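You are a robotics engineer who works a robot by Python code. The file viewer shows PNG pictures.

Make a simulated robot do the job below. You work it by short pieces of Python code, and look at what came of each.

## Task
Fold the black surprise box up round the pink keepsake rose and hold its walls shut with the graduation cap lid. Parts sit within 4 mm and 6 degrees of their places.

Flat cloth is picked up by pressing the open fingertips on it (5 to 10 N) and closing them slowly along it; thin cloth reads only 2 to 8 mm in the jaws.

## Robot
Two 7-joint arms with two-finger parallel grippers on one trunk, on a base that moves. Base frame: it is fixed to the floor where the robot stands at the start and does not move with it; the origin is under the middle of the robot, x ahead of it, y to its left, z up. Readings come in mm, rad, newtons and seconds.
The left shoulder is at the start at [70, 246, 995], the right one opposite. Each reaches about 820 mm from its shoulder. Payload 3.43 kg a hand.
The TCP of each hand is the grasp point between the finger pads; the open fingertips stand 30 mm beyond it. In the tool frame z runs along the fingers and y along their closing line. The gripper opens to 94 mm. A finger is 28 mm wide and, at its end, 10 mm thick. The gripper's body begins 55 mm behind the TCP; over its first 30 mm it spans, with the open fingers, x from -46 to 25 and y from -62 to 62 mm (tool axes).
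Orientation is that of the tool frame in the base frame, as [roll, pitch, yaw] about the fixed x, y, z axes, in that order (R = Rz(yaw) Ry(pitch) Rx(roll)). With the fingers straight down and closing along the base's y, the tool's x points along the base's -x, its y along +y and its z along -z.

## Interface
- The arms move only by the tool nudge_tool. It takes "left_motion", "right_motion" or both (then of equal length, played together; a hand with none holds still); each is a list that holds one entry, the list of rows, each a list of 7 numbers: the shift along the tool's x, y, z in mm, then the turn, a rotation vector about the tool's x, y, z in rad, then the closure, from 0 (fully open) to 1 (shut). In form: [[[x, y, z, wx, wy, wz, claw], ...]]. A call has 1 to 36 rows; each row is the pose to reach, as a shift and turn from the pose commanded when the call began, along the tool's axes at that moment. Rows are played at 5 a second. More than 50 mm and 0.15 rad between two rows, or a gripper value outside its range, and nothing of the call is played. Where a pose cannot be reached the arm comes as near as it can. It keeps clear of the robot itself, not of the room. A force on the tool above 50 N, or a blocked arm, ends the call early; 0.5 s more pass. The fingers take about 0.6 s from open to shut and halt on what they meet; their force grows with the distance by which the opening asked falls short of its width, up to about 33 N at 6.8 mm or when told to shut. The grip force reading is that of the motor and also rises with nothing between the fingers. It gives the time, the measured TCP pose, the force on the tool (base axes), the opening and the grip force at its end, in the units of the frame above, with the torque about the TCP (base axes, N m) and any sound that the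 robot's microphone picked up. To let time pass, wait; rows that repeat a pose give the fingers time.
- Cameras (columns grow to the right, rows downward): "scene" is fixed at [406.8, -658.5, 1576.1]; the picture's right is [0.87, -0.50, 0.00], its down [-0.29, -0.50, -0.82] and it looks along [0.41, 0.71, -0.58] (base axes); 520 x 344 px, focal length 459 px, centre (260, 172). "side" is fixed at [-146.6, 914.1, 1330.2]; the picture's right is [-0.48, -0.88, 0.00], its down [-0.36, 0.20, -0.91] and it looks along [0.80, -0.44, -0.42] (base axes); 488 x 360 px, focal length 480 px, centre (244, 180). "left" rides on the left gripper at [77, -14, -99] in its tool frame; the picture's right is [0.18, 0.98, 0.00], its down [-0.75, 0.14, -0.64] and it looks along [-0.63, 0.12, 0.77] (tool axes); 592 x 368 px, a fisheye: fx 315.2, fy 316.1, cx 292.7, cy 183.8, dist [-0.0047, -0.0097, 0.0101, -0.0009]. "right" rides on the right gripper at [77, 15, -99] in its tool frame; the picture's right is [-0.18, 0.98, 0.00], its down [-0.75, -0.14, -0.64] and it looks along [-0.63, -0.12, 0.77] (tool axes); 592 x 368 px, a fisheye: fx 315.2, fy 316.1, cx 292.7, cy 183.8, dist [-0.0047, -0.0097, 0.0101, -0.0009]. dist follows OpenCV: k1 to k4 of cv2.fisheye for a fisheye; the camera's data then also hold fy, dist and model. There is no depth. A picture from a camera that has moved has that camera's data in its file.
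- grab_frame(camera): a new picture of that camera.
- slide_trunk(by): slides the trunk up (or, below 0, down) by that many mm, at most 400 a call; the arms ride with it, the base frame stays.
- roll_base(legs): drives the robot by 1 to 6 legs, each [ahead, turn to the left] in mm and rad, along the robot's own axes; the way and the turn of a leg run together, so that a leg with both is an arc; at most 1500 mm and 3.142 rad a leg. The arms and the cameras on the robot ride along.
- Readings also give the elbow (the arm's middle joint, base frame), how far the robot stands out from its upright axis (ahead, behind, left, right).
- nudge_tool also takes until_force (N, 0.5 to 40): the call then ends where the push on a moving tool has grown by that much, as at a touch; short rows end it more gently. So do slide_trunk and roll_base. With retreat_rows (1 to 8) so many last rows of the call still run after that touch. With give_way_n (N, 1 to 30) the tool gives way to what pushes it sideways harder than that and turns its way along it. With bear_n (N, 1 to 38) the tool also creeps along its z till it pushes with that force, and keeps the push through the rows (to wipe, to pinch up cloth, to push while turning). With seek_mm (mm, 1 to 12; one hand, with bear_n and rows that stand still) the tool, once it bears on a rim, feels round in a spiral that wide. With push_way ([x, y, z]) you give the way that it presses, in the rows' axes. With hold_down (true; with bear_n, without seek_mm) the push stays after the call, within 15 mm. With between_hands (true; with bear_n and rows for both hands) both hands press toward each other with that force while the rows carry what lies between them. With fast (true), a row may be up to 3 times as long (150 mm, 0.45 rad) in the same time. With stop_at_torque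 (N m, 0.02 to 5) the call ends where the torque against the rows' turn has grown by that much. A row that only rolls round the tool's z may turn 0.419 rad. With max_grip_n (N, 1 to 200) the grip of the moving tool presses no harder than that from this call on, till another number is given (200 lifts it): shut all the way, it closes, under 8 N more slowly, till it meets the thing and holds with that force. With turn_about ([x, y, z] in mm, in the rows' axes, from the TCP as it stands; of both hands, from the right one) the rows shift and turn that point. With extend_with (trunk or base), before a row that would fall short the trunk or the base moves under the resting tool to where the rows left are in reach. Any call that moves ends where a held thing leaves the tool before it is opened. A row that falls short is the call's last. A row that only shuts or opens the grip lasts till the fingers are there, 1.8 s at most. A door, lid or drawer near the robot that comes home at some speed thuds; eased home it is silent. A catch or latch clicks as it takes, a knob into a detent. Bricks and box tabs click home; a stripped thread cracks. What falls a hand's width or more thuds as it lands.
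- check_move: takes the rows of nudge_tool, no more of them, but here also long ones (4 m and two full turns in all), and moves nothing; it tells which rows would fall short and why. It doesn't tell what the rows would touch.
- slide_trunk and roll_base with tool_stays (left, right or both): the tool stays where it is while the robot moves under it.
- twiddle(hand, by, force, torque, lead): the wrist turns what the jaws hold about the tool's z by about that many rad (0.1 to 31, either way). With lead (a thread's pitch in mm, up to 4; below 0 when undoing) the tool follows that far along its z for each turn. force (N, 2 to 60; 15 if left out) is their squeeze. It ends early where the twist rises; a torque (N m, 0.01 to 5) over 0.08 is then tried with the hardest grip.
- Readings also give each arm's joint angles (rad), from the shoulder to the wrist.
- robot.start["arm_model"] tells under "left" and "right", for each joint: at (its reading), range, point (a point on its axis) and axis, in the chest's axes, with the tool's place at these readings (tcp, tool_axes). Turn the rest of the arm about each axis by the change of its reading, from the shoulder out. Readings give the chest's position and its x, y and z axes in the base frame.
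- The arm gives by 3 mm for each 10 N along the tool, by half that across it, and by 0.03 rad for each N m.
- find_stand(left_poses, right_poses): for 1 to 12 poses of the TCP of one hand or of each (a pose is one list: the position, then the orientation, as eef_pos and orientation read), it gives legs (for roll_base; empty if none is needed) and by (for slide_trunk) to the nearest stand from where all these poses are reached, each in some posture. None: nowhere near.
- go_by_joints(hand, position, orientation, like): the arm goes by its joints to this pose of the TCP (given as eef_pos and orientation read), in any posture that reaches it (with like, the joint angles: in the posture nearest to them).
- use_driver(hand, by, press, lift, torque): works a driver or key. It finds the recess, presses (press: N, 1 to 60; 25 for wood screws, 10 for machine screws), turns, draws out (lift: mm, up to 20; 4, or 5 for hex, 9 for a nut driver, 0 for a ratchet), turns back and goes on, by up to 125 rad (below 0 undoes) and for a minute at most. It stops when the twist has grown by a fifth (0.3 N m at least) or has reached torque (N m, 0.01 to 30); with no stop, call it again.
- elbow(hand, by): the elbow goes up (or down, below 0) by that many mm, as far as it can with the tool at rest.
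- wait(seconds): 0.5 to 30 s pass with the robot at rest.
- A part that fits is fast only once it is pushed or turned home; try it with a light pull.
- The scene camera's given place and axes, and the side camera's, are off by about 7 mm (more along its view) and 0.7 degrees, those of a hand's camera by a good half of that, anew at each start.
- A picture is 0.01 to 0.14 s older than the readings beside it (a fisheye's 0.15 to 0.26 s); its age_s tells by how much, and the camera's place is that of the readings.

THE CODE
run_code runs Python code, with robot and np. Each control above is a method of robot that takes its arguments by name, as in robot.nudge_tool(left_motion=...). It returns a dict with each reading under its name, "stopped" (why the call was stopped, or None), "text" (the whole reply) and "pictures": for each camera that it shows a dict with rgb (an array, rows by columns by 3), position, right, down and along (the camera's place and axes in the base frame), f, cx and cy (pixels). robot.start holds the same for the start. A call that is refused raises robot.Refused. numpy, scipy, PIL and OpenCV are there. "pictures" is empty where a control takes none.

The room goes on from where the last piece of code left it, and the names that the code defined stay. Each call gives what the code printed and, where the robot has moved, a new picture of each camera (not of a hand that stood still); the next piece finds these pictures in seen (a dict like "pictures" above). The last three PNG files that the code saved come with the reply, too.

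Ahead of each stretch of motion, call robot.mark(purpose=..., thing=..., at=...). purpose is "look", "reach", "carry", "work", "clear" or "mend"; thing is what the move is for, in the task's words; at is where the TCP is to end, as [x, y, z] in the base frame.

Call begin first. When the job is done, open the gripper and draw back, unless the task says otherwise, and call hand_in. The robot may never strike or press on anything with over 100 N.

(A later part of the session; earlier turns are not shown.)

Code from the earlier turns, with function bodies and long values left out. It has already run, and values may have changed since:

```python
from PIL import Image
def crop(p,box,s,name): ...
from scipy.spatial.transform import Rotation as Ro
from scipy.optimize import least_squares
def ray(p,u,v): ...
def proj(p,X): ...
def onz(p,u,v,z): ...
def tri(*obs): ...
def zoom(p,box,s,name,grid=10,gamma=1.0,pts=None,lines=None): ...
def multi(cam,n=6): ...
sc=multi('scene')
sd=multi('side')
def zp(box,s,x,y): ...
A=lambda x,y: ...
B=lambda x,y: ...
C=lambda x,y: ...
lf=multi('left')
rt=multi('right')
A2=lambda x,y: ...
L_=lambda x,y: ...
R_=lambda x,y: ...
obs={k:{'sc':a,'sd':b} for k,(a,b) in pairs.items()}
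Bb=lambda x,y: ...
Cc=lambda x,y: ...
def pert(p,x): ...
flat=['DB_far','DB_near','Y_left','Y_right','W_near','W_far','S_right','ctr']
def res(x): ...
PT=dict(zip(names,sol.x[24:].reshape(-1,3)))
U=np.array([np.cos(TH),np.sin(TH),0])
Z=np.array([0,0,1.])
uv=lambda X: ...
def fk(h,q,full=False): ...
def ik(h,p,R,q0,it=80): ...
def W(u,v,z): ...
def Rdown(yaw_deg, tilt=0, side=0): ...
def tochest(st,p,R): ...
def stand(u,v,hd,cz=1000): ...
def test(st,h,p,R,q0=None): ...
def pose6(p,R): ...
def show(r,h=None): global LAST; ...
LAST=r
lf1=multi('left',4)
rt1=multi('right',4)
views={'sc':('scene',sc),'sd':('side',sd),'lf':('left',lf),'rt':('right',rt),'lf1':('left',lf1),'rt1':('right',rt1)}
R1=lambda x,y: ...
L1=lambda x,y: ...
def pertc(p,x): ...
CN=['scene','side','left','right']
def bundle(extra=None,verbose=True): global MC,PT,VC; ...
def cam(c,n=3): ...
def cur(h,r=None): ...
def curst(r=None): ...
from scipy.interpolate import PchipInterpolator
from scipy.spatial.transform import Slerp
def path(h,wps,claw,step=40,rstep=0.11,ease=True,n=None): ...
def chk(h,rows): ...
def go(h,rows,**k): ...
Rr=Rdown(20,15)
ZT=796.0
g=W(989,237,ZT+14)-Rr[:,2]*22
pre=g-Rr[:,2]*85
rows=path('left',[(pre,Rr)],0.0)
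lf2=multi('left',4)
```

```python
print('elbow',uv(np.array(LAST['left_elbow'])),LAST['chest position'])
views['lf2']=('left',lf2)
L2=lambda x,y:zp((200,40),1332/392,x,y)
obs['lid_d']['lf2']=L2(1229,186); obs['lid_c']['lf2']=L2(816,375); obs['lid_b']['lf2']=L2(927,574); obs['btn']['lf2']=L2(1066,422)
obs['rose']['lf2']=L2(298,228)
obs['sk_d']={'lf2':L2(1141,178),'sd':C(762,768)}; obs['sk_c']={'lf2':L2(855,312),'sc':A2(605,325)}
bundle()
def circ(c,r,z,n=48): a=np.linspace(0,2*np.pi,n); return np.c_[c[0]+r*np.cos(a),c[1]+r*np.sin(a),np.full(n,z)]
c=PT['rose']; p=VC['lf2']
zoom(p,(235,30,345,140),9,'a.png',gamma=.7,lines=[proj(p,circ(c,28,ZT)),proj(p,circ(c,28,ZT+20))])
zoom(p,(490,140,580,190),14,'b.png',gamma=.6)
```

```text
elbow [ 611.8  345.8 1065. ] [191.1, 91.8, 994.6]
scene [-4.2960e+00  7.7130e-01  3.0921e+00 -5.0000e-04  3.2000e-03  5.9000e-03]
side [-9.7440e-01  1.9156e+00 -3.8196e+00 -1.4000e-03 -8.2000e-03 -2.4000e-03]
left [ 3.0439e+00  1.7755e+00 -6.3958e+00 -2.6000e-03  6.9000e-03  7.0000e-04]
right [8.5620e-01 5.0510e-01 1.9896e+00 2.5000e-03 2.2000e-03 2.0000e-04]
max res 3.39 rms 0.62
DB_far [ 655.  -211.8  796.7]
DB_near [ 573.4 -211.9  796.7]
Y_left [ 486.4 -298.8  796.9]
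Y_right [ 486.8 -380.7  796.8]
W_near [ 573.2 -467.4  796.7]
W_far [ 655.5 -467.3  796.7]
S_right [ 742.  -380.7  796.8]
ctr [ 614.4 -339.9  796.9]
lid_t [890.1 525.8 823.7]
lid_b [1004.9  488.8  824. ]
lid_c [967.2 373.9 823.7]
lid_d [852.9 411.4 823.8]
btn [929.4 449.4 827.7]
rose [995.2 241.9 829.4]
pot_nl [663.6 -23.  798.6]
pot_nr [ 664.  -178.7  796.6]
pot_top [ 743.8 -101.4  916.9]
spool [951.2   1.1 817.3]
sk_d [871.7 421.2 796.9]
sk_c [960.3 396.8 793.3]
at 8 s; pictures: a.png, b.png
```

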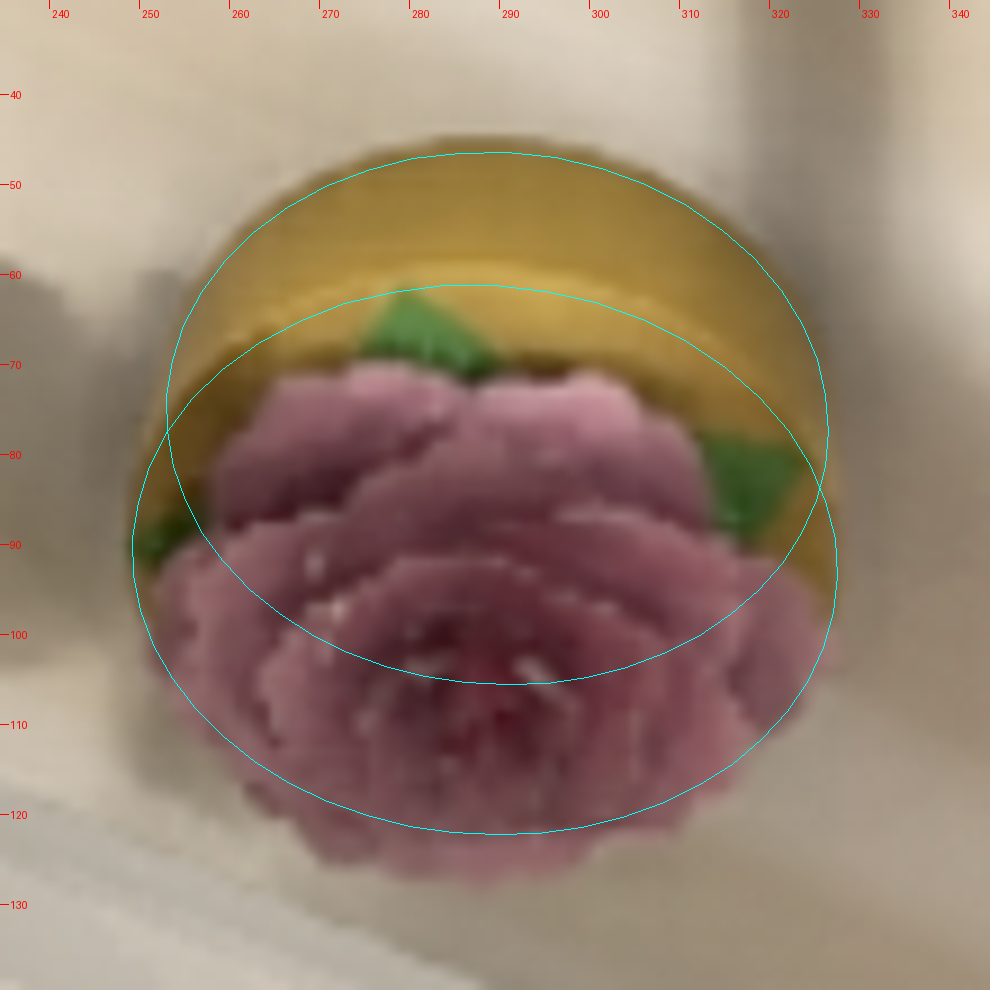

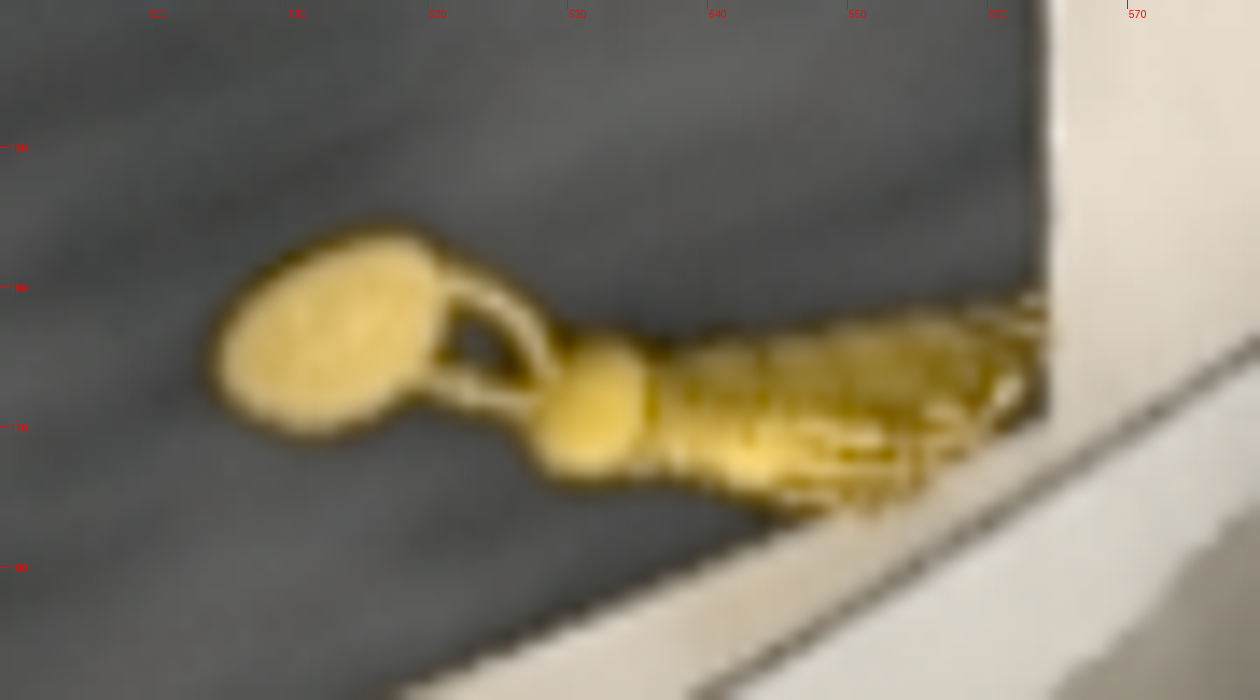

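```python
def toolpts(h,P_,r=None):
    p,R=cur(h,r); return p+np.array(P_,float)@R.T
def fingerlines(p,h,w,r=None):
    L=[]
    for s in(-1,1):
        y=s*w/2
        L.append(proj(p,toolpts(h,[[14,y,z] for z in np.linspace(-30,30,8)]+[[x,y,30] for x in np.linspace(14,-14,5)]+[[-14,y,z] for z in np.linspace(30,-30,8)],r)))
        L.append(proj(p,toolpts(h,[[14,y,30],[14,y+s*10,30]],r)))
    return L
def two(p,b1,b2,s,name,**k):
    zoom(p,b1,s,'t1.png',**k); zoom(p,b2,s,'t2.png',**k)
    a,b=Image.open('t1.png'),Image.open('t2.png'); im=Image.new('RGB',(a.width+b.width,max(a.height,b.height))); im.paste(a,(0,0)); im.paste(b,(a.width,0)); im.save(name)
    import os; os.remove('t1.png'); os.remove('t2.png')
two(lf2,(140,85,220,215),(360,110,440,240),8,'a.png',gamma=.6,lines=fingerlines(lf2,'left',94))
rt2=multi('right',3)
two(rt2,(140,110,220,240),(375,85,455,215),8,'b.png',gamma=.6,lines=fingerlines(rt2,'right',93.8))
```

```text
at 8 s; pictures: a.png, b.png
```

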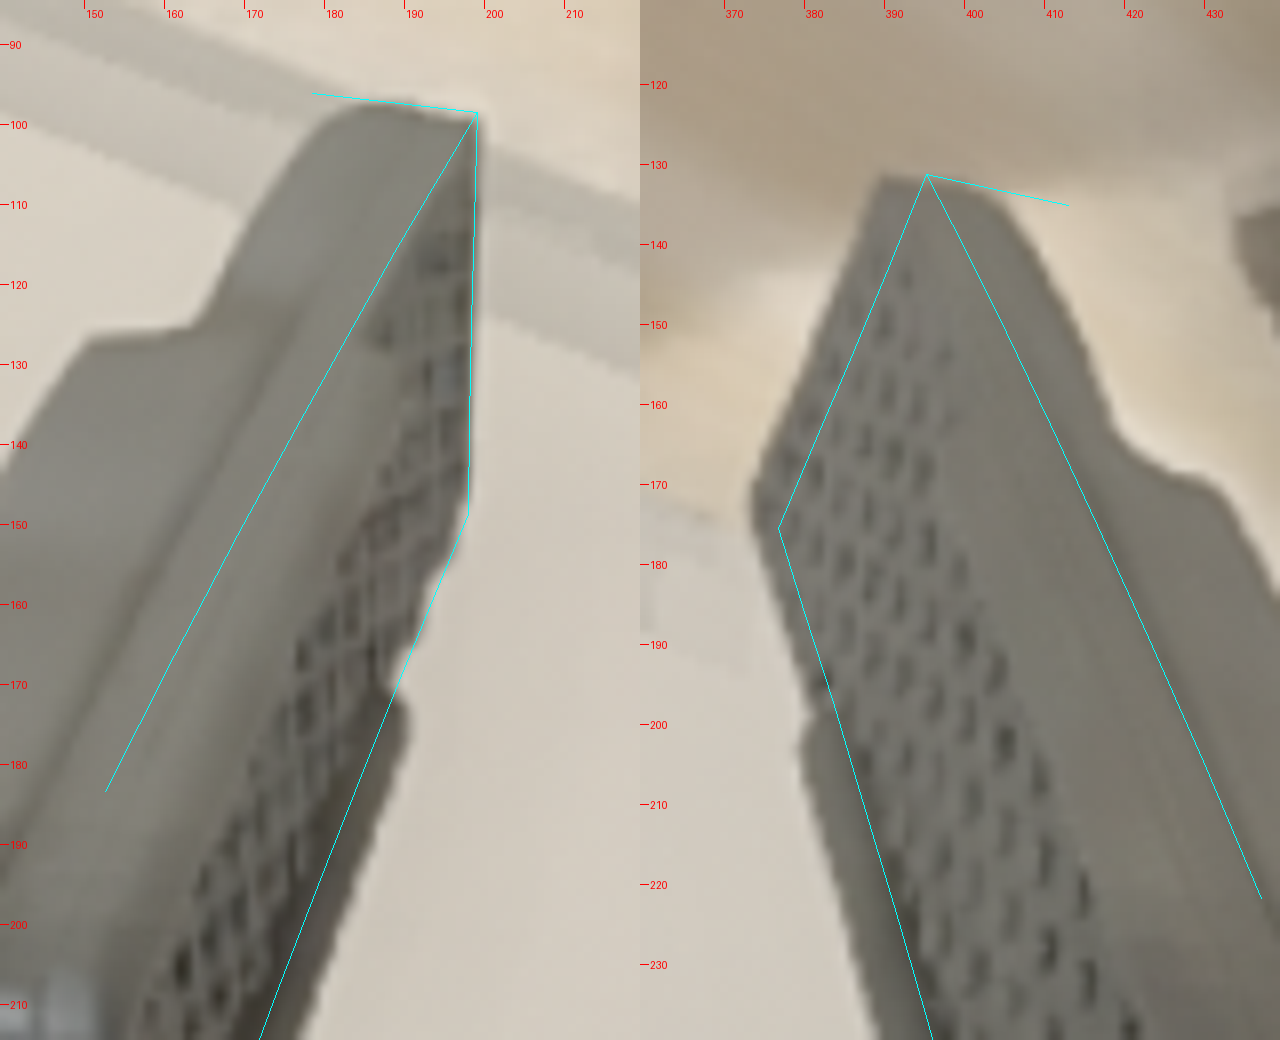

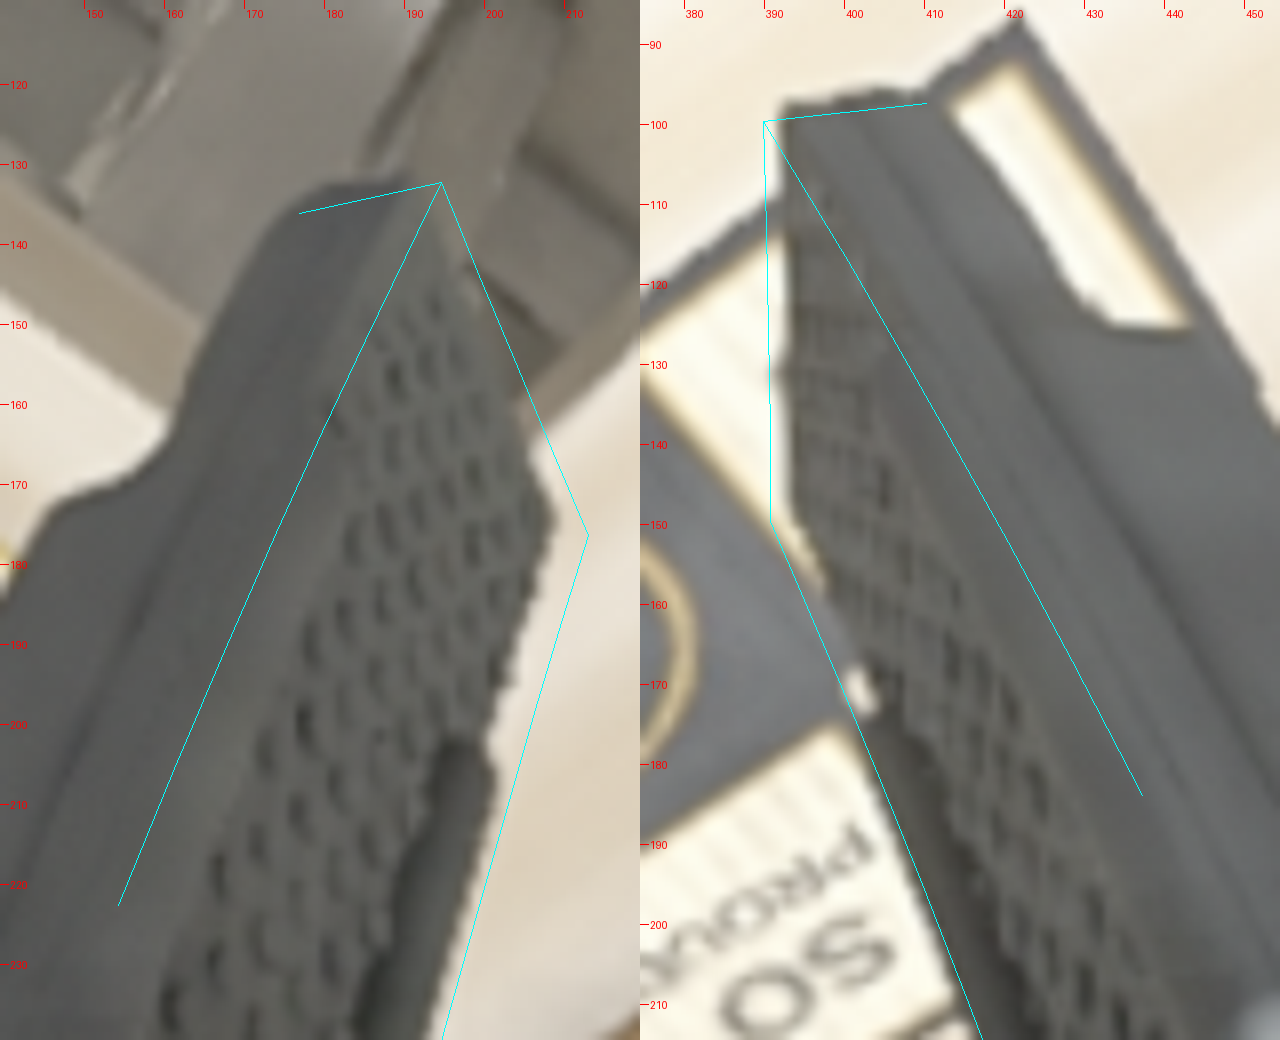

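```python
FT={'left':(lf2,dict(LAST),[(199.3,99.2),(389.2,131.0),(198,146),(373.3,171.5)]),'right':(rt2,dict(LAST),[(191.3,131.6),(392.0,97.3),(208.7,173.5),(393.5,148)])}
def fing(X,x):
    r=[]
    for h,(p,rd,uvs) in FT.items():
        i=CN.index(h); q=pertc(p,x[6*i:6*i+6])
        Pt=toolpts(h,[[13.7,-47,30],[13.7,47,30],[-13,-47,30],[-13,47,30]],rd)
        e=proj(q,Pt)-np.array(uvs); r+=list((e[:2]/0.6).ravel())+list(e[2:,0]/0.7)+list(e[2:,1]/2)
    return r
bundle(fing)
print(np.round(fing(None,np.concatenate([MC[c] for c in CN])),1))
p=VC['lf2']
pts_b=[zp((235,30),9,*a) for a in[(480,135),(300,182),(680,185),(200,290),(780,290)]]
pts_t=[zp((235,30),9,*a) for a in[(480,262),(280,320),(700,320),(128,520),(838,560)]]
def rr(x):
    return [np.linalg.norm(onz(p,*a,ZT)[:2]-x[:2])-x[2] for a in pts_b]+[np.linalg.norm(onz(p,*a,ZT+x[3])[:2]-x[:2])-x[2] for a in pts_t]
s_=least_squares(rr,[750,690,28,20]); print(s_.x,uv(np.r_[s_.x[:2],0]),s_.fun.round(1))
```

```text
scene [-2.8305e+00  2.8698e+00  3.0146e+00 -4.0000e-04  4.1000e-03  7.0000e-03]
side [-9.5370e-01  1.7641e+00 -3.0283e+00 -1.8000e-03 -7.8000e-03 -1.8000e-03]
left [ 1.7690e-01  5.6590e-01 -4.6836e+00 -4.2000e-03  7.6000e-03  1.5000e-03]
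right [2.7280e-01 2.7800e-01 4.5966e+00 1.7000e-03 7.0000e-04 1.0000e-03]
max res 3.46 rms 0.65
DB_far [ 655.2 -214.3  795.1]
DB_near [ 573.7 -214.3  795.1]
Y_left [ 486.6 -300.9  795.3]
Y_right [ 487.  -382.8  795.1]
W_near [ 573.3 -469.6  795.1]
W_far [ 655.6 -469.6  795. ]
S_right [ 742.1 -383.2  795.2]
ctr [ 614.6 -342.2  795.3]
lid_t [892.  524.1 822. ]
lid_b [1006.9  487.1  822.3]
lid_c [969.1 371.9 822. ]
lid_d [854.8 409.4 822. ]
btn [931.3 447.5 826. ]
rose [996.8 239.8 827.9]
pot_nl [664.2 -25.6 796.8]
pot_nr [ 664.3 -181.2  794.9]
pot_top [ 744.2 -104.1  915.2]
spool [952.3  -1.3 815.6]
sk_d [873.6 419.4 795.1]
sk_c [962.4 395.4 791.1]
[-0.2  0.2  0.5 -0.4  0.  -1.2 -0.   0.2 -0.4 -0.4  0.4  0.3  0.9 -0.7
  0.7 -0.6]
[751.15553906 694.1189064   27.56671299  19.0158114 ] [994.5 238.6   0. ] [ 0.2  0.2  0.1 -0.4 -0.8  0.2 -0.7  0.6  0.5  0.1]
at 8 s; pictures: none, as the robot has not moved
```

```python
ZT=795.0
g=W(995.5,239,ZT+13)-Rr[:,2]*25
robot.mark(purpose='reach',thing='pink keepsake rose',at=[float(x) for x in g])
rows=path('left',[(g-Rr[:,2]*40,Rr),(g,Rr)],[0.0,0.12],step=25)
r=go('left',rows,until_force=6) if False else go('left',rows)
r=go('left',[[0,0,0,0,0,0,1.0]],max_grip_n=12)
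```

```text
t 10.3 stopped None
left uvz [988.9 236.1 832.9] F [0.6, 0.7, 3.6] M [0.1, 0.17, 0.0] w 83.3 gf 0.2 q [2.363, 1.274, 0.592, 1.25, 1.206, 1.494, -2.749]
t 13.1 stopped None
left uvz [988.9 235.6 832.8] F [0.3, 0.1, 2.5] M [-0.01, -0.01, -0.04] w 54.9 gf 10.3 q [2.365, 1.274, 0.592, 1.25, 1.206, 1.496, -2.749]
at 13 s; pictures: scene, left, side
```

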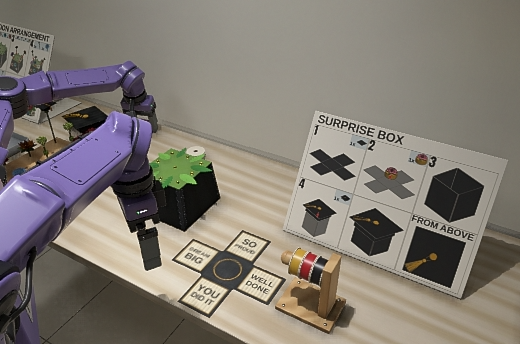

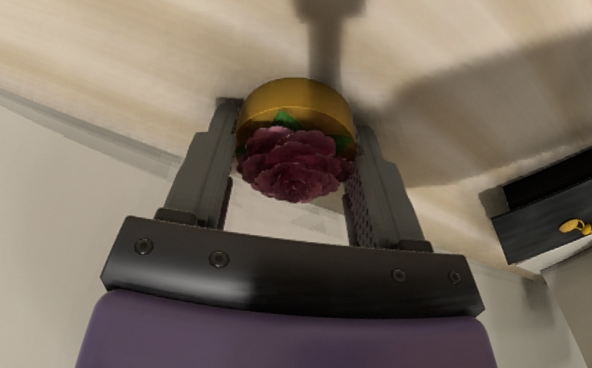

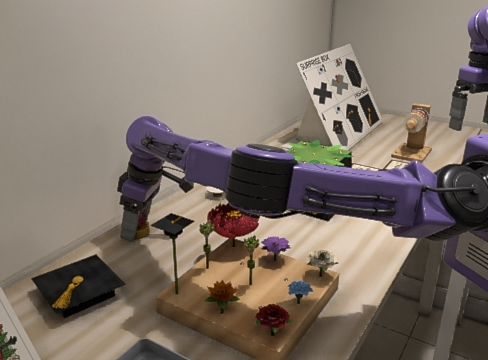

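```python
lf3=multi('left',4); p=pertc(lf3,MC['left']); GR=dict(LAST)
pT,RT_=cur('left')
for zt_ in(795,):
    zoom(p,(220,60,380,215),7,'a.png',gamma=.6,lines=[proj(p,circ(W(995.5,238.5,0),27.7,zt_)),proj(p,circ(W(995.5,238.5,0),27.7,zt_+19.5))])
Rp=Rdown(-50,15)
rose_t=RT_.T@(W(995.5,238.5,ZT)-pT); print(rose_t)
ctr=PT['ctr'].copy()
place=ctr+Z*1-Rp@rose_t
rowsL=path('left',[(pT+Z*70-U*8,Rr),(W(940,190,975),Rdown(12,15)),(W(780,-60,990),Rdown(-20,15)),(W(625,-290,965),Rdown(-46,15)),(place+Z*45,Rp)],1.0)
nR=len(rowsL)
rr_=path('right',[(W(410,-400,985),Rdown(-5))],0.0,n=12); rowsR=rr_+[rr_[-1]]*(nR-12)
print(robot.check_move(left_motion=[rowsL],right_motion=[rowsR])['text'],nR)
```

```text
[ 3.10932569  0.52131264 38.34469889]
every row is in reach 29
at 13 s; pictures: scene, side, a.png
```

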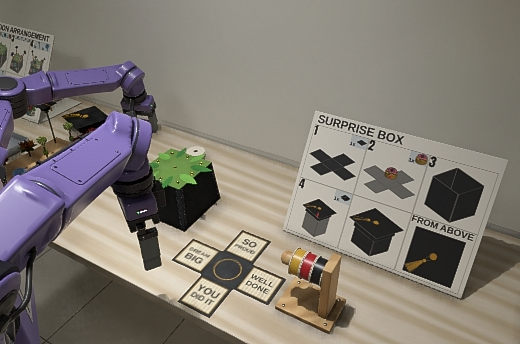

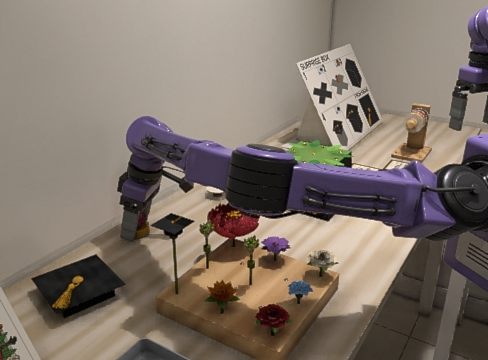

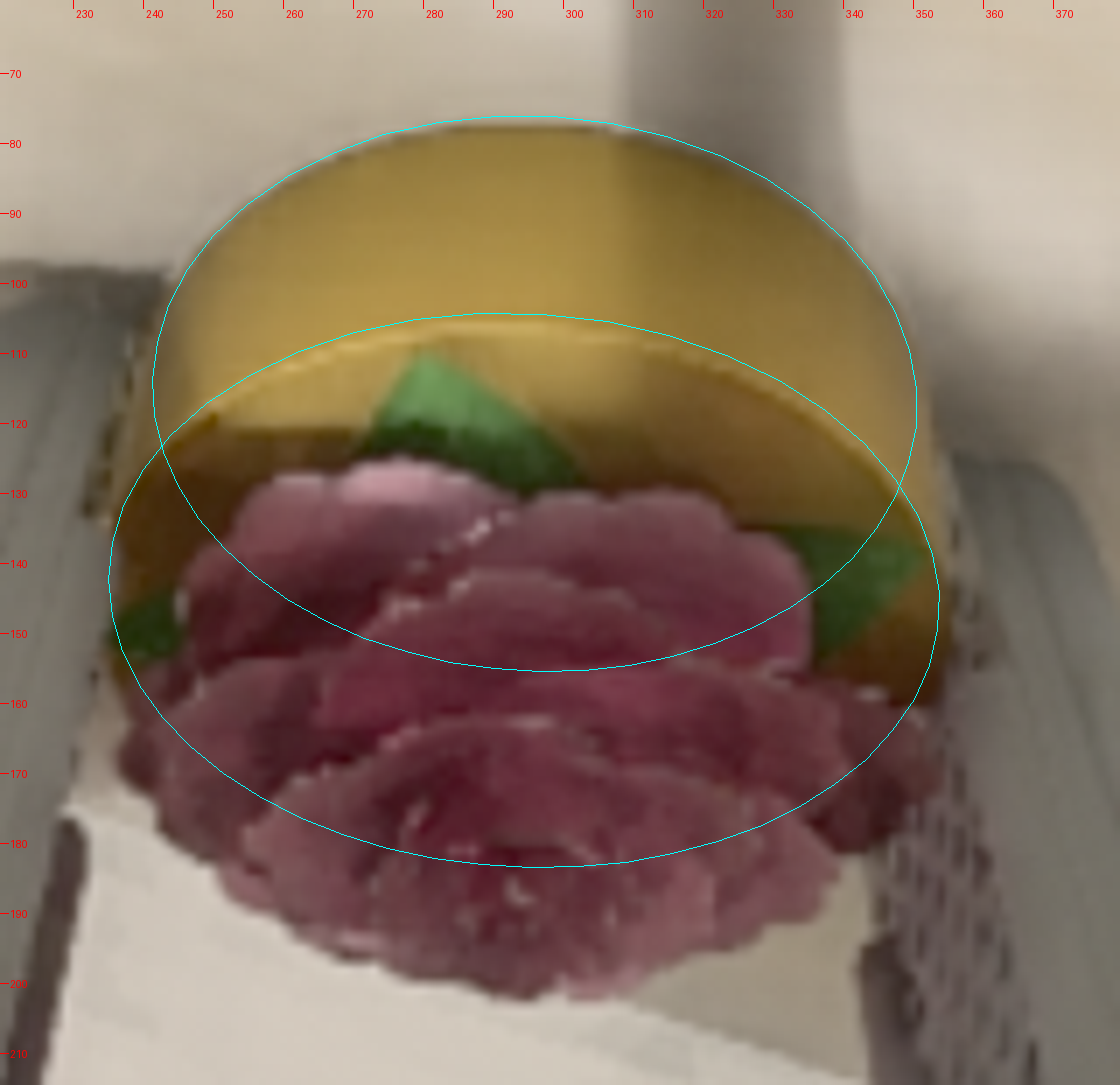

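```python
robot.mark(purpose='carry',thing='pink keepsake rose',at=[float(x) for x in place])
r=robot.nudge_tool(left_motion=[rowsL],right_motion=[rowsR]); show(r)
lf4=multi('left',4); rt4=multi('right',4); sc4=multi('scene',3)
zoom(lf4,(140,0,460,240),4,'a.png',grid=20,gamma=.8)
zoom(rt4,(200,80,520,300),4,'b.png',grid=20,gamma=.8)
```

```text
t 19.5 stopped None
left uvz [ 611.3 -339.2  878.8] F [0.1, -0.1, -0.6] M [0.02, 0.01, -0.02] w 54.9 gf 9.5 q [2.087, 0.147, 1.18, 1.527, 1.492, 1.391, -2.536]
right uvz [ 409.1 -401.9  985.2] F [0.1, 0.6, -0.2] M [-0.01, 0.0, 0.01] w 93.8 gf 0.1 q [2.665, 0.991, 0.951, 2.119, -0.291, -1.96, 1.107]
at 19 s; pictures: scene, right, left, side, a.png, b.png
```

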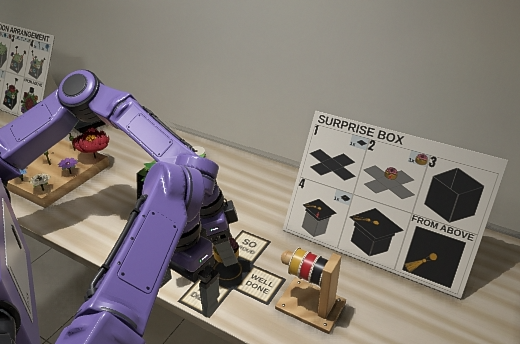

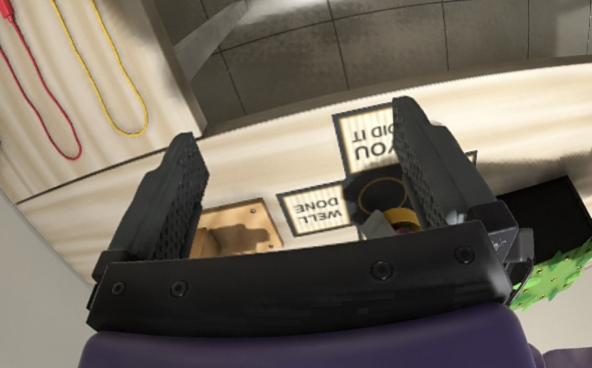

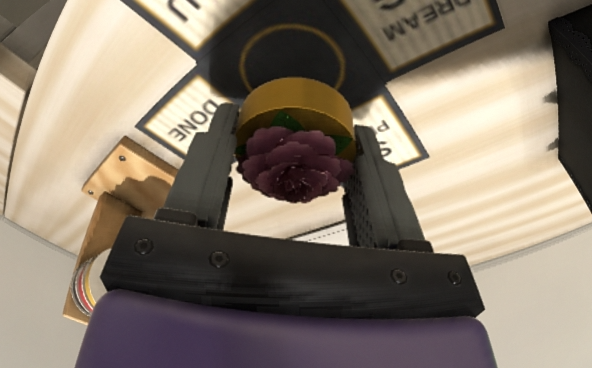

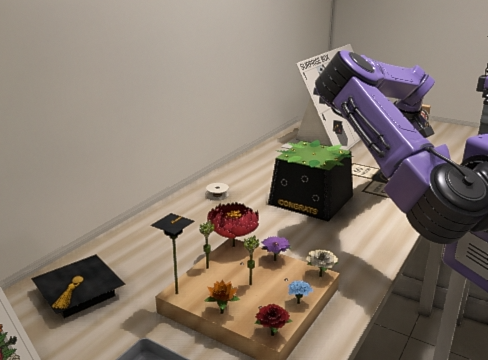

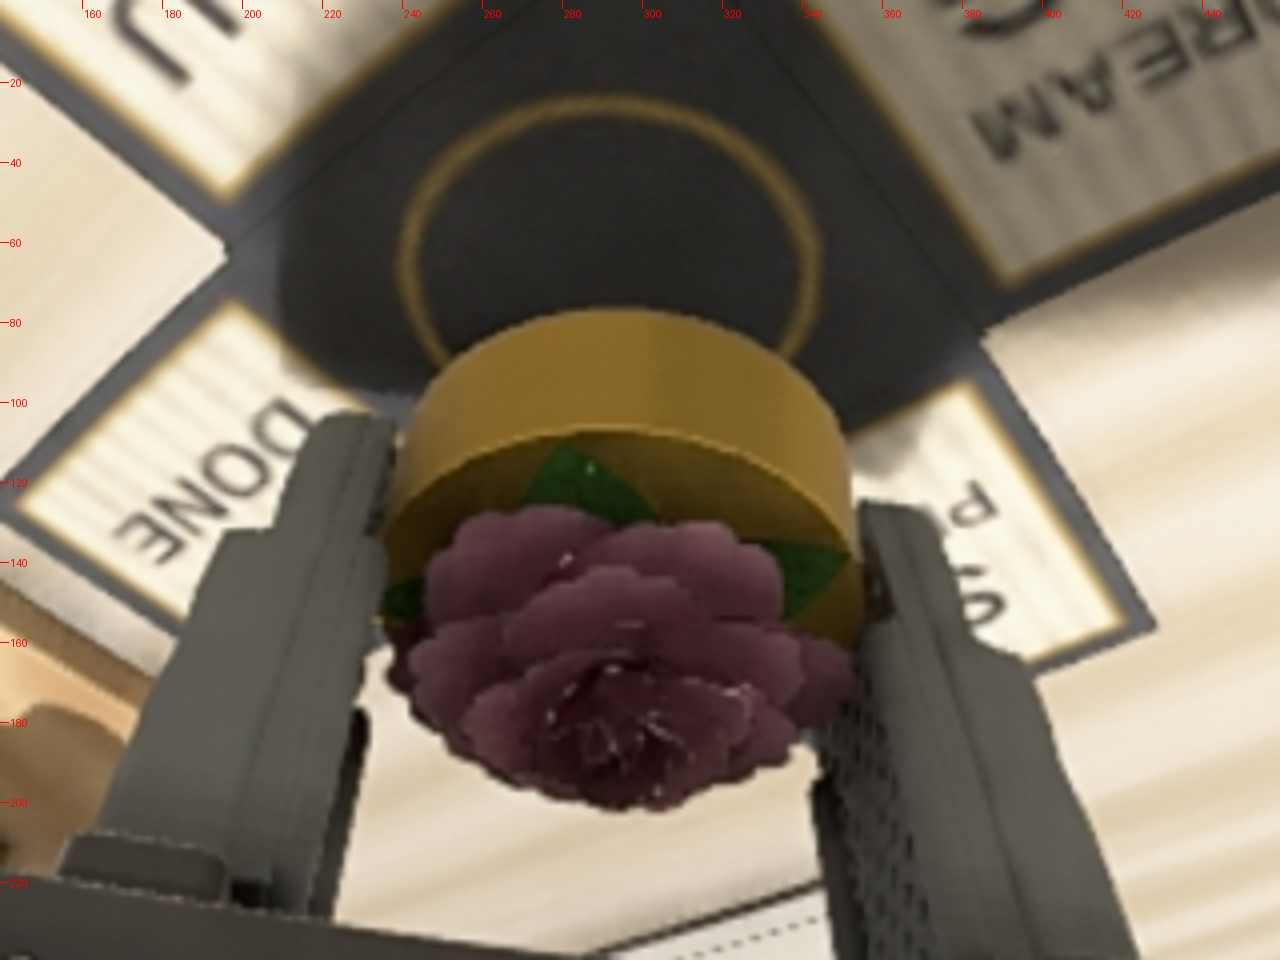

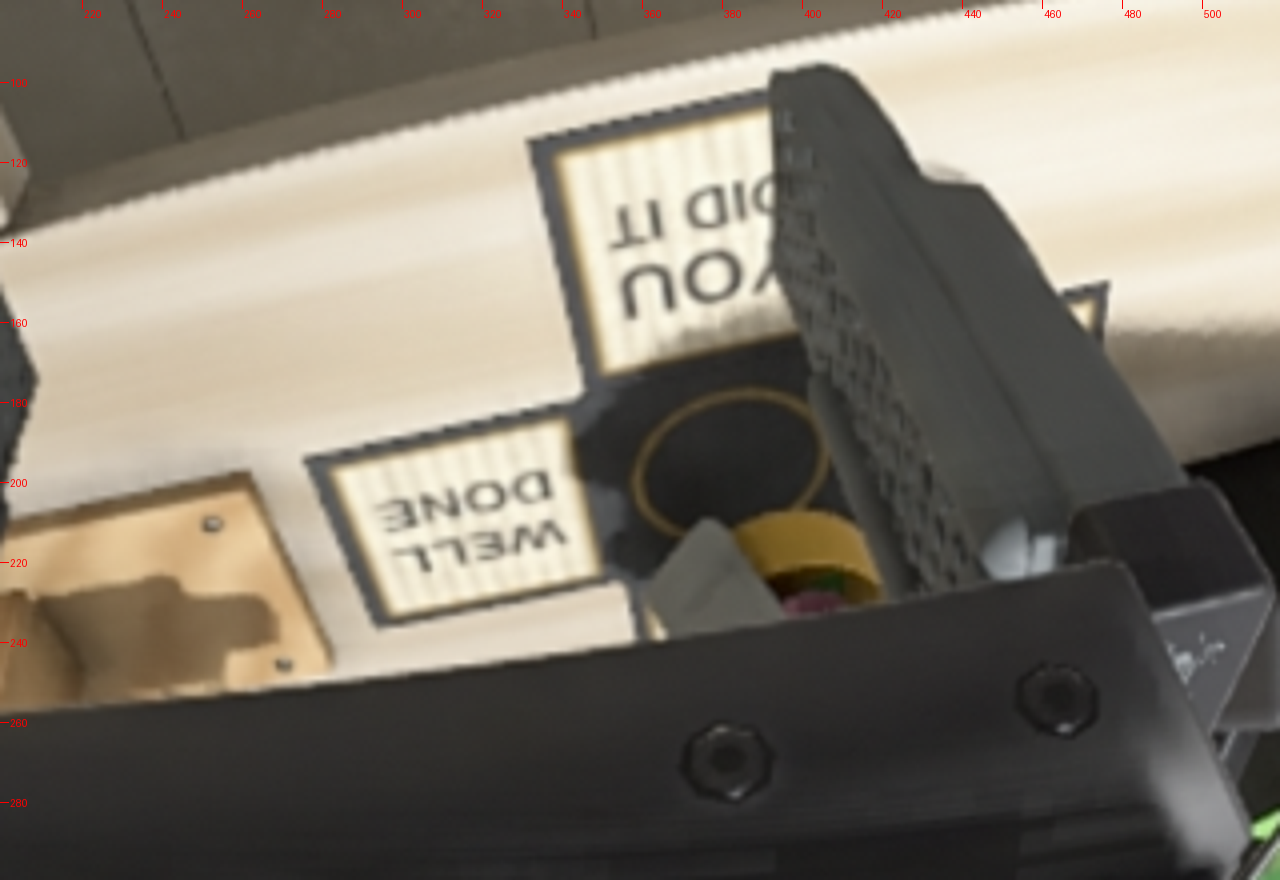

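```python
views['lf4']=('left',lf4); views['rt4']=('right',rt4)
L4=lambda x,y:zp((140,0),4,x,y); R4=lambda x,y:zp((200,80),4,x,y)
obs['Y_right']['rt4']=R4(526,140); obs['W_near']['rt4']=R4(302,458); obs['W_far']['rt4']=R4(380,629); obs['DB_near']['rt4']=R4(1111,281)
obs['S_left']={'lf4':L4(1158,628),'sc':A(744,89)}; obs['DB_far']['lf4']=(504.5,26.5)
obs['in_nr']={'lf4':L4(228,250),'rt4':R4(590,395),'rt1':R1(388,647),'lf1':L1(284,470)}
obs['in_fl']={'lf4':L4(981,335),'lf1':L1(709,593)}
flat+=['S_left','in_nr','in_fl']
bundle(fing)
p=VC['lf4']
ring=[L4(*a) for a in[(604,104),(500,128),(425,200),(406,270),(440,352),(700,123),(785,190),(812,265),(792,348)]]
for z in(794,796,798,800):
    Q=np.array([onz(p,*a,z) for a in ring]); s_=least_squares(lambda x:np.linalg.norm(Q[:,:2]-x[:2],axis=1)-x[2],[704,0,30]); print(z,uv(np.r_[s_.x[:2],0]),s_.x[2].round(2),s_.fun.round(1))
pT,RT_=cur('left'); print('rose',uv(pT+RT_@rose_t))
p=VC['rt4']
ring2=[R4(*a) for a in[(750,394),(680,416),(640,480),(672,532),(805,407),(827,452),(805,505)]]
for z in(794,796,798,800):
    Q=np.array([onz(p,*a,z) for a in ring2]); s_=least_squares(lambda x:np.linalg.norm(Q[:,:2]-x[:2],axis=1)-x[2],[704,0,30]); print(z,uv(np.r_[s_.x[:2],0]),s_.x[2].round(2),s_.fun.round(1))
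zoom(VC['lf4'],(420,0,540,80),8,'a.png',pts=[obs['DB_far']['lf4']])
```

```text
scene [-3.2560e+00  1.8425e+00  4.4524e+00 -8.0000e-04  4.2000e-03  6.8000e-03]
side [-1.2181e+00  1.3306e+00 -2.9027e+00 -1.3000e-03 -7.4000e-03 -2.9000e-03]
left [ 4.1380e-01  3.4900e-01 -5.0452e+00 -5.7000e-03  6.5000e-03  9.0000e-04]
right [ 4.5950e-01  7.4300e-02  4.4629e+00  1.0000e-04 -7.0000e-04  8.0000e-04]
max res 3.98 rms 0.69
DB_far [ 655.1 -214.6  796.8]
DB_near [ 573.6 -214.6  796.9]
Y_left [ 486.5 -301.   797. ]
Y_right [ 486.9 -382.8  796.9]
W_near [ 573.1 -469.7  796.8]
W_far [ 655.4 -469.2  796.9]
S_right [ 741.5 -383.2  796.9]
ctr [ 614.4 -342.3  797. ]
lid_t [891.9 523.5 822.3]
lid_b [1006.7  486.5  822.7]
lid_c [968.9 371.4 822.4]
lid_d [854.8 408.7 822.4]
btn [931.2 446.9 826.3]
rose [996.5 239.4 828.4]
pot_nl [664.1 -26.1 797.9]
pot_nr [ 664.1 -181.5  796.3]
pot_top [ 744.1 -104.4  916.2]
spool [952.   -1.6 816.5]
sk_d [873.6 418.7 795.5]
sk_c [962.3 394.9 791.5]
S_left [ 741.3 -301.7  796.9]
in_nr [ 572.6 -382.1  797.2]
in_fl [ 655.5 -300.3  797. ]
794 [ 616.2 -343.1    0. ] 31.01 [-0.1  0.  -0.1  0.3 -0.2  0.   0.  -0.1  0.1]
796 [ 615.2 -342.1    0. ] 30.62 [-0.1  0.  -0.1  0.3 -0.2  0.   0.  -0.1  0.1]
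798 [ 614.2 -341.2    0. ] 30.24 [-0.1  0.  -0.1  0.3 -0.2  0.   0.  -0.1  0.1]
800 [ 613.2 -340.3    0. ] 29.86 [-0.1  0.  -0.1  0.3 -0.2  0.   0.  -0.1  0.1]
rose [ 616.  -344.1  840.9]
794 [ 619.1 -341.4    0. ] 31.36 [-0.   0.2 -0.4  0.2  0.3 -0.7  0.4]
796 [ 617.1 -341.6    0. ] 31.14 [-0.   0.2 -0.4  0.2  0.3 -0.7  0.3]
798 [ 615.1 -341.9    0. ] 30.92 [-0.   0.2 -0.4  0.1  0.3 -0.7  0.3]
800 [ 613.1 -342.2    0. ] 30.7 [-0.   0.2 -0.4  0.1  0.3 -0.6  0.3]
at 19 s; pictures: a.png
```

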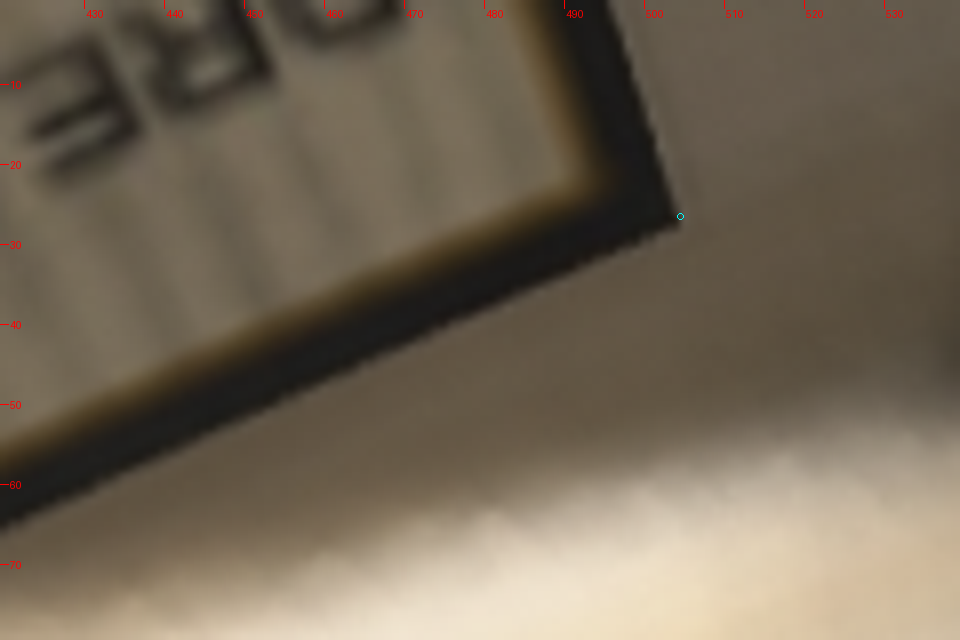

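```python
p=VC['lf4']
pb=[L4(*a) for a in[(612,309),(520,323),(450,362),(700,319),(790,362),(830,410),(415,410)]]
pt=[L4(*a) for a in[(612,429),(520,442),(440,485),(700,440),(790,485),(850,560),(385,570)]]
def rr(x): return [np.linalg.norm(onz(p,*a,x[2])[:2]-x[:2])-28 for a in pb]+[np.linalg.norm(onz(p,*a,x[2]+x[3])[:2]-x[:2])-28 for a in pt]
s_=least_squares(rr,[705,0,841,20]); print(uv(s_.x[:3]),s_.x[3],s_.fun.round(1))
rc=0.5*(s_.x[:3]+pT+RT_@rose_t); print(uv(rc))
d=W(614.3,-341.6,0)-rc; d[2]=0
robot.mark(purpose='carry',thing='pink keepsake rose',at=[float(x) for x in pT+d-Z*42])
r=go('left',path('left',[(pT+d-Z*33,RT_)],1.0,step=16))
pT,RT_=cur('left')
r=go('left',path('left',[(pT-Z*14,RT_)],1.0,step=1.6,ease=False),until_force=2.0)
lf5=cam('left',3); zoom(lf5,(140,0,460,240),4,'a.png',grid=20,gamma=.7)
```

```text
[ 619.5 -340.4  838.3] 21.709168686536596 [-0.5  0.1  0.5 -0.3  0.2  0.2  0.5  0.2  0.  -0.5  0.3 -0.2 -0.3 -0.5]
[ 617.7 -342.3  839.6]
t 20.8 stopped None
left uvz [ 608.5 -336.2  845.6] F [-0.6, -0.4, 1.4] M [0.02, -0.01, 0.03] w 54.9 gf 9.4 q [2.037, 0.141, 1.155, 1.559, 1.454, 1.328, -2.475]
t 23.2 stopped stopped in row 9 (left hand): the force on the tool changed by as much as was asked; the commanded pose now lies on the row's line, as far along as the tool got
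left uvz [ 609.3 -337.5  834.1] F [0.3, -0.2, 1.0] M [0.0, -0.01, -0.02] w 54.9 gf 10.0 q [2.019, 0.136, 1.145, 1.557, 1.442, 1.309, -2.459]
at 23 s; pictures: scene, left, side, a.png
```

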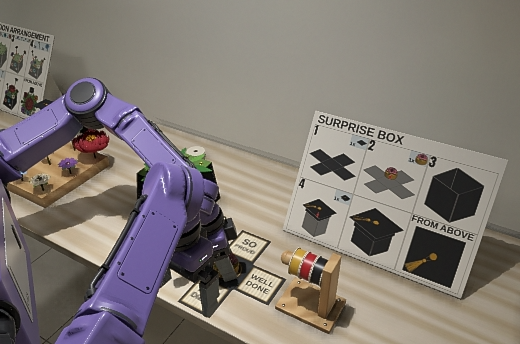

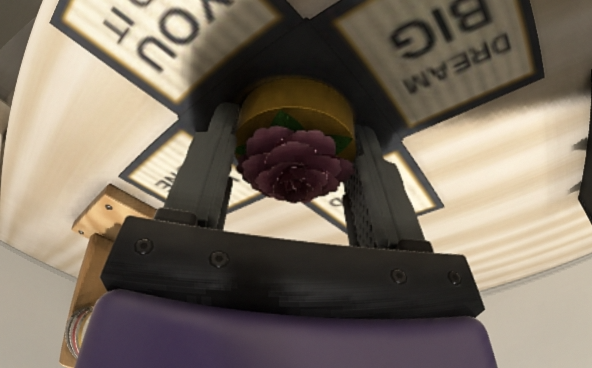

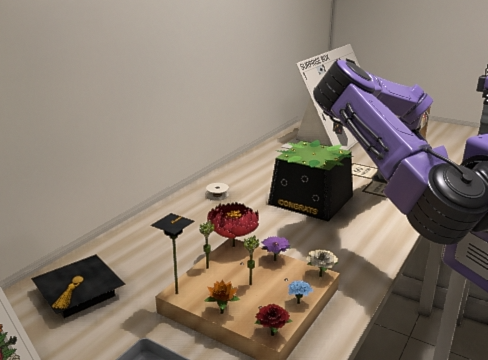

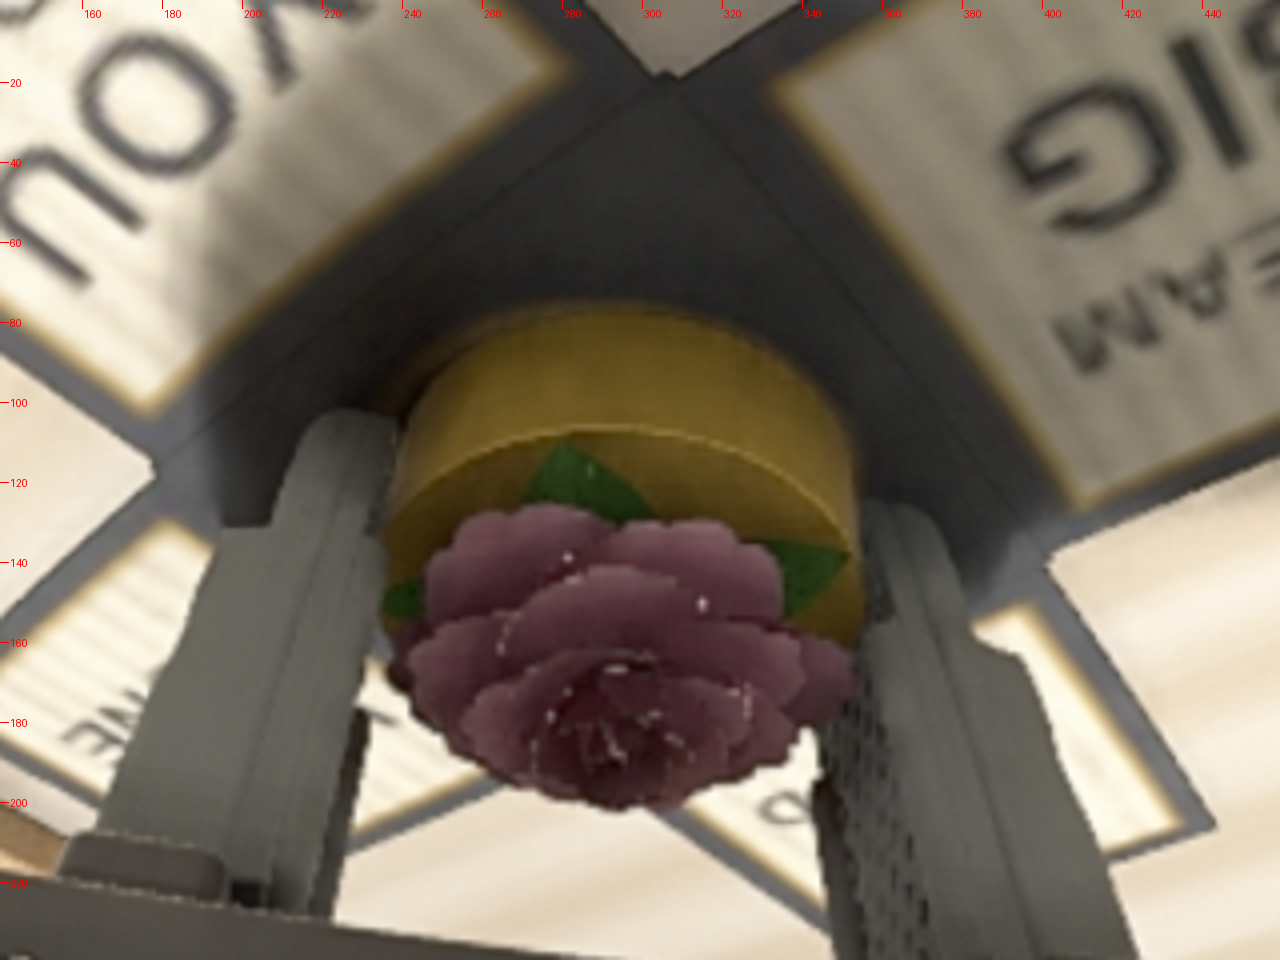

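```python
p=lf5
for z in (797,799,801):
    a=onz(p,*L4(153,468),z); b=onz(p,*L4(1046,562),z); c=onz(p,*L4(667,75),z)
    Q=np.array([onz(p,*L4(*a_),z) for a_ in[(612,309),(520,323),(450,362),(700,319),(790,362),(830,410),(415,410)]])
    s_=least_squares(lambda x:np.linalg.norm(Q[:,:2]-x[:2],axis=1)-28,[704,0])
    print(z,uv(a),uv(b),uv(c),'mid',uv((a+b)/2),'rose',uv(np.r_[s_.x,0]),s_.fun.round(1))
rt5=cam('right',4)
zoom(rt5,(330,160,430,245),10,'a.png',gamma=.55)
zoom(lf5,(220,60,380,160),8,'b.png',gamma=.5)
```

```text
797 [ 573.2 -387.9  797. ] [ 659.5 -303.3  797. ] [ 573.6 -302.5  797. ] mid [ 616.4 -345.6  797. ] rose [ 615.  -341.6    0. ] [-0.4 -0.   0.3 -0.2  0.3  0.2  0.2]
799 [ 572.5 -385.9  799. ] [ 657.3 -302.7  799. ] [ 572.9 -301.9  799. ] mid [ 614.9 -344.3  799. ] rose [ 614.1 -340.7    0. ] [-0.3  0.1  0.2 -0.1  0.2  0.  -0. ]
801 [ 571.8 -383.8  801. ] [ 655.1 -302.1  801. ] [ 572.2 -301.3  801. ] mid [ 613.5 -343.   801. ] rose [ 613.1 -339.8    0. ] [-0.2  0.1  0.2 -0.   0.2 -0.2 -0.2]
at 23 s; pictures: a.png, b.png
```

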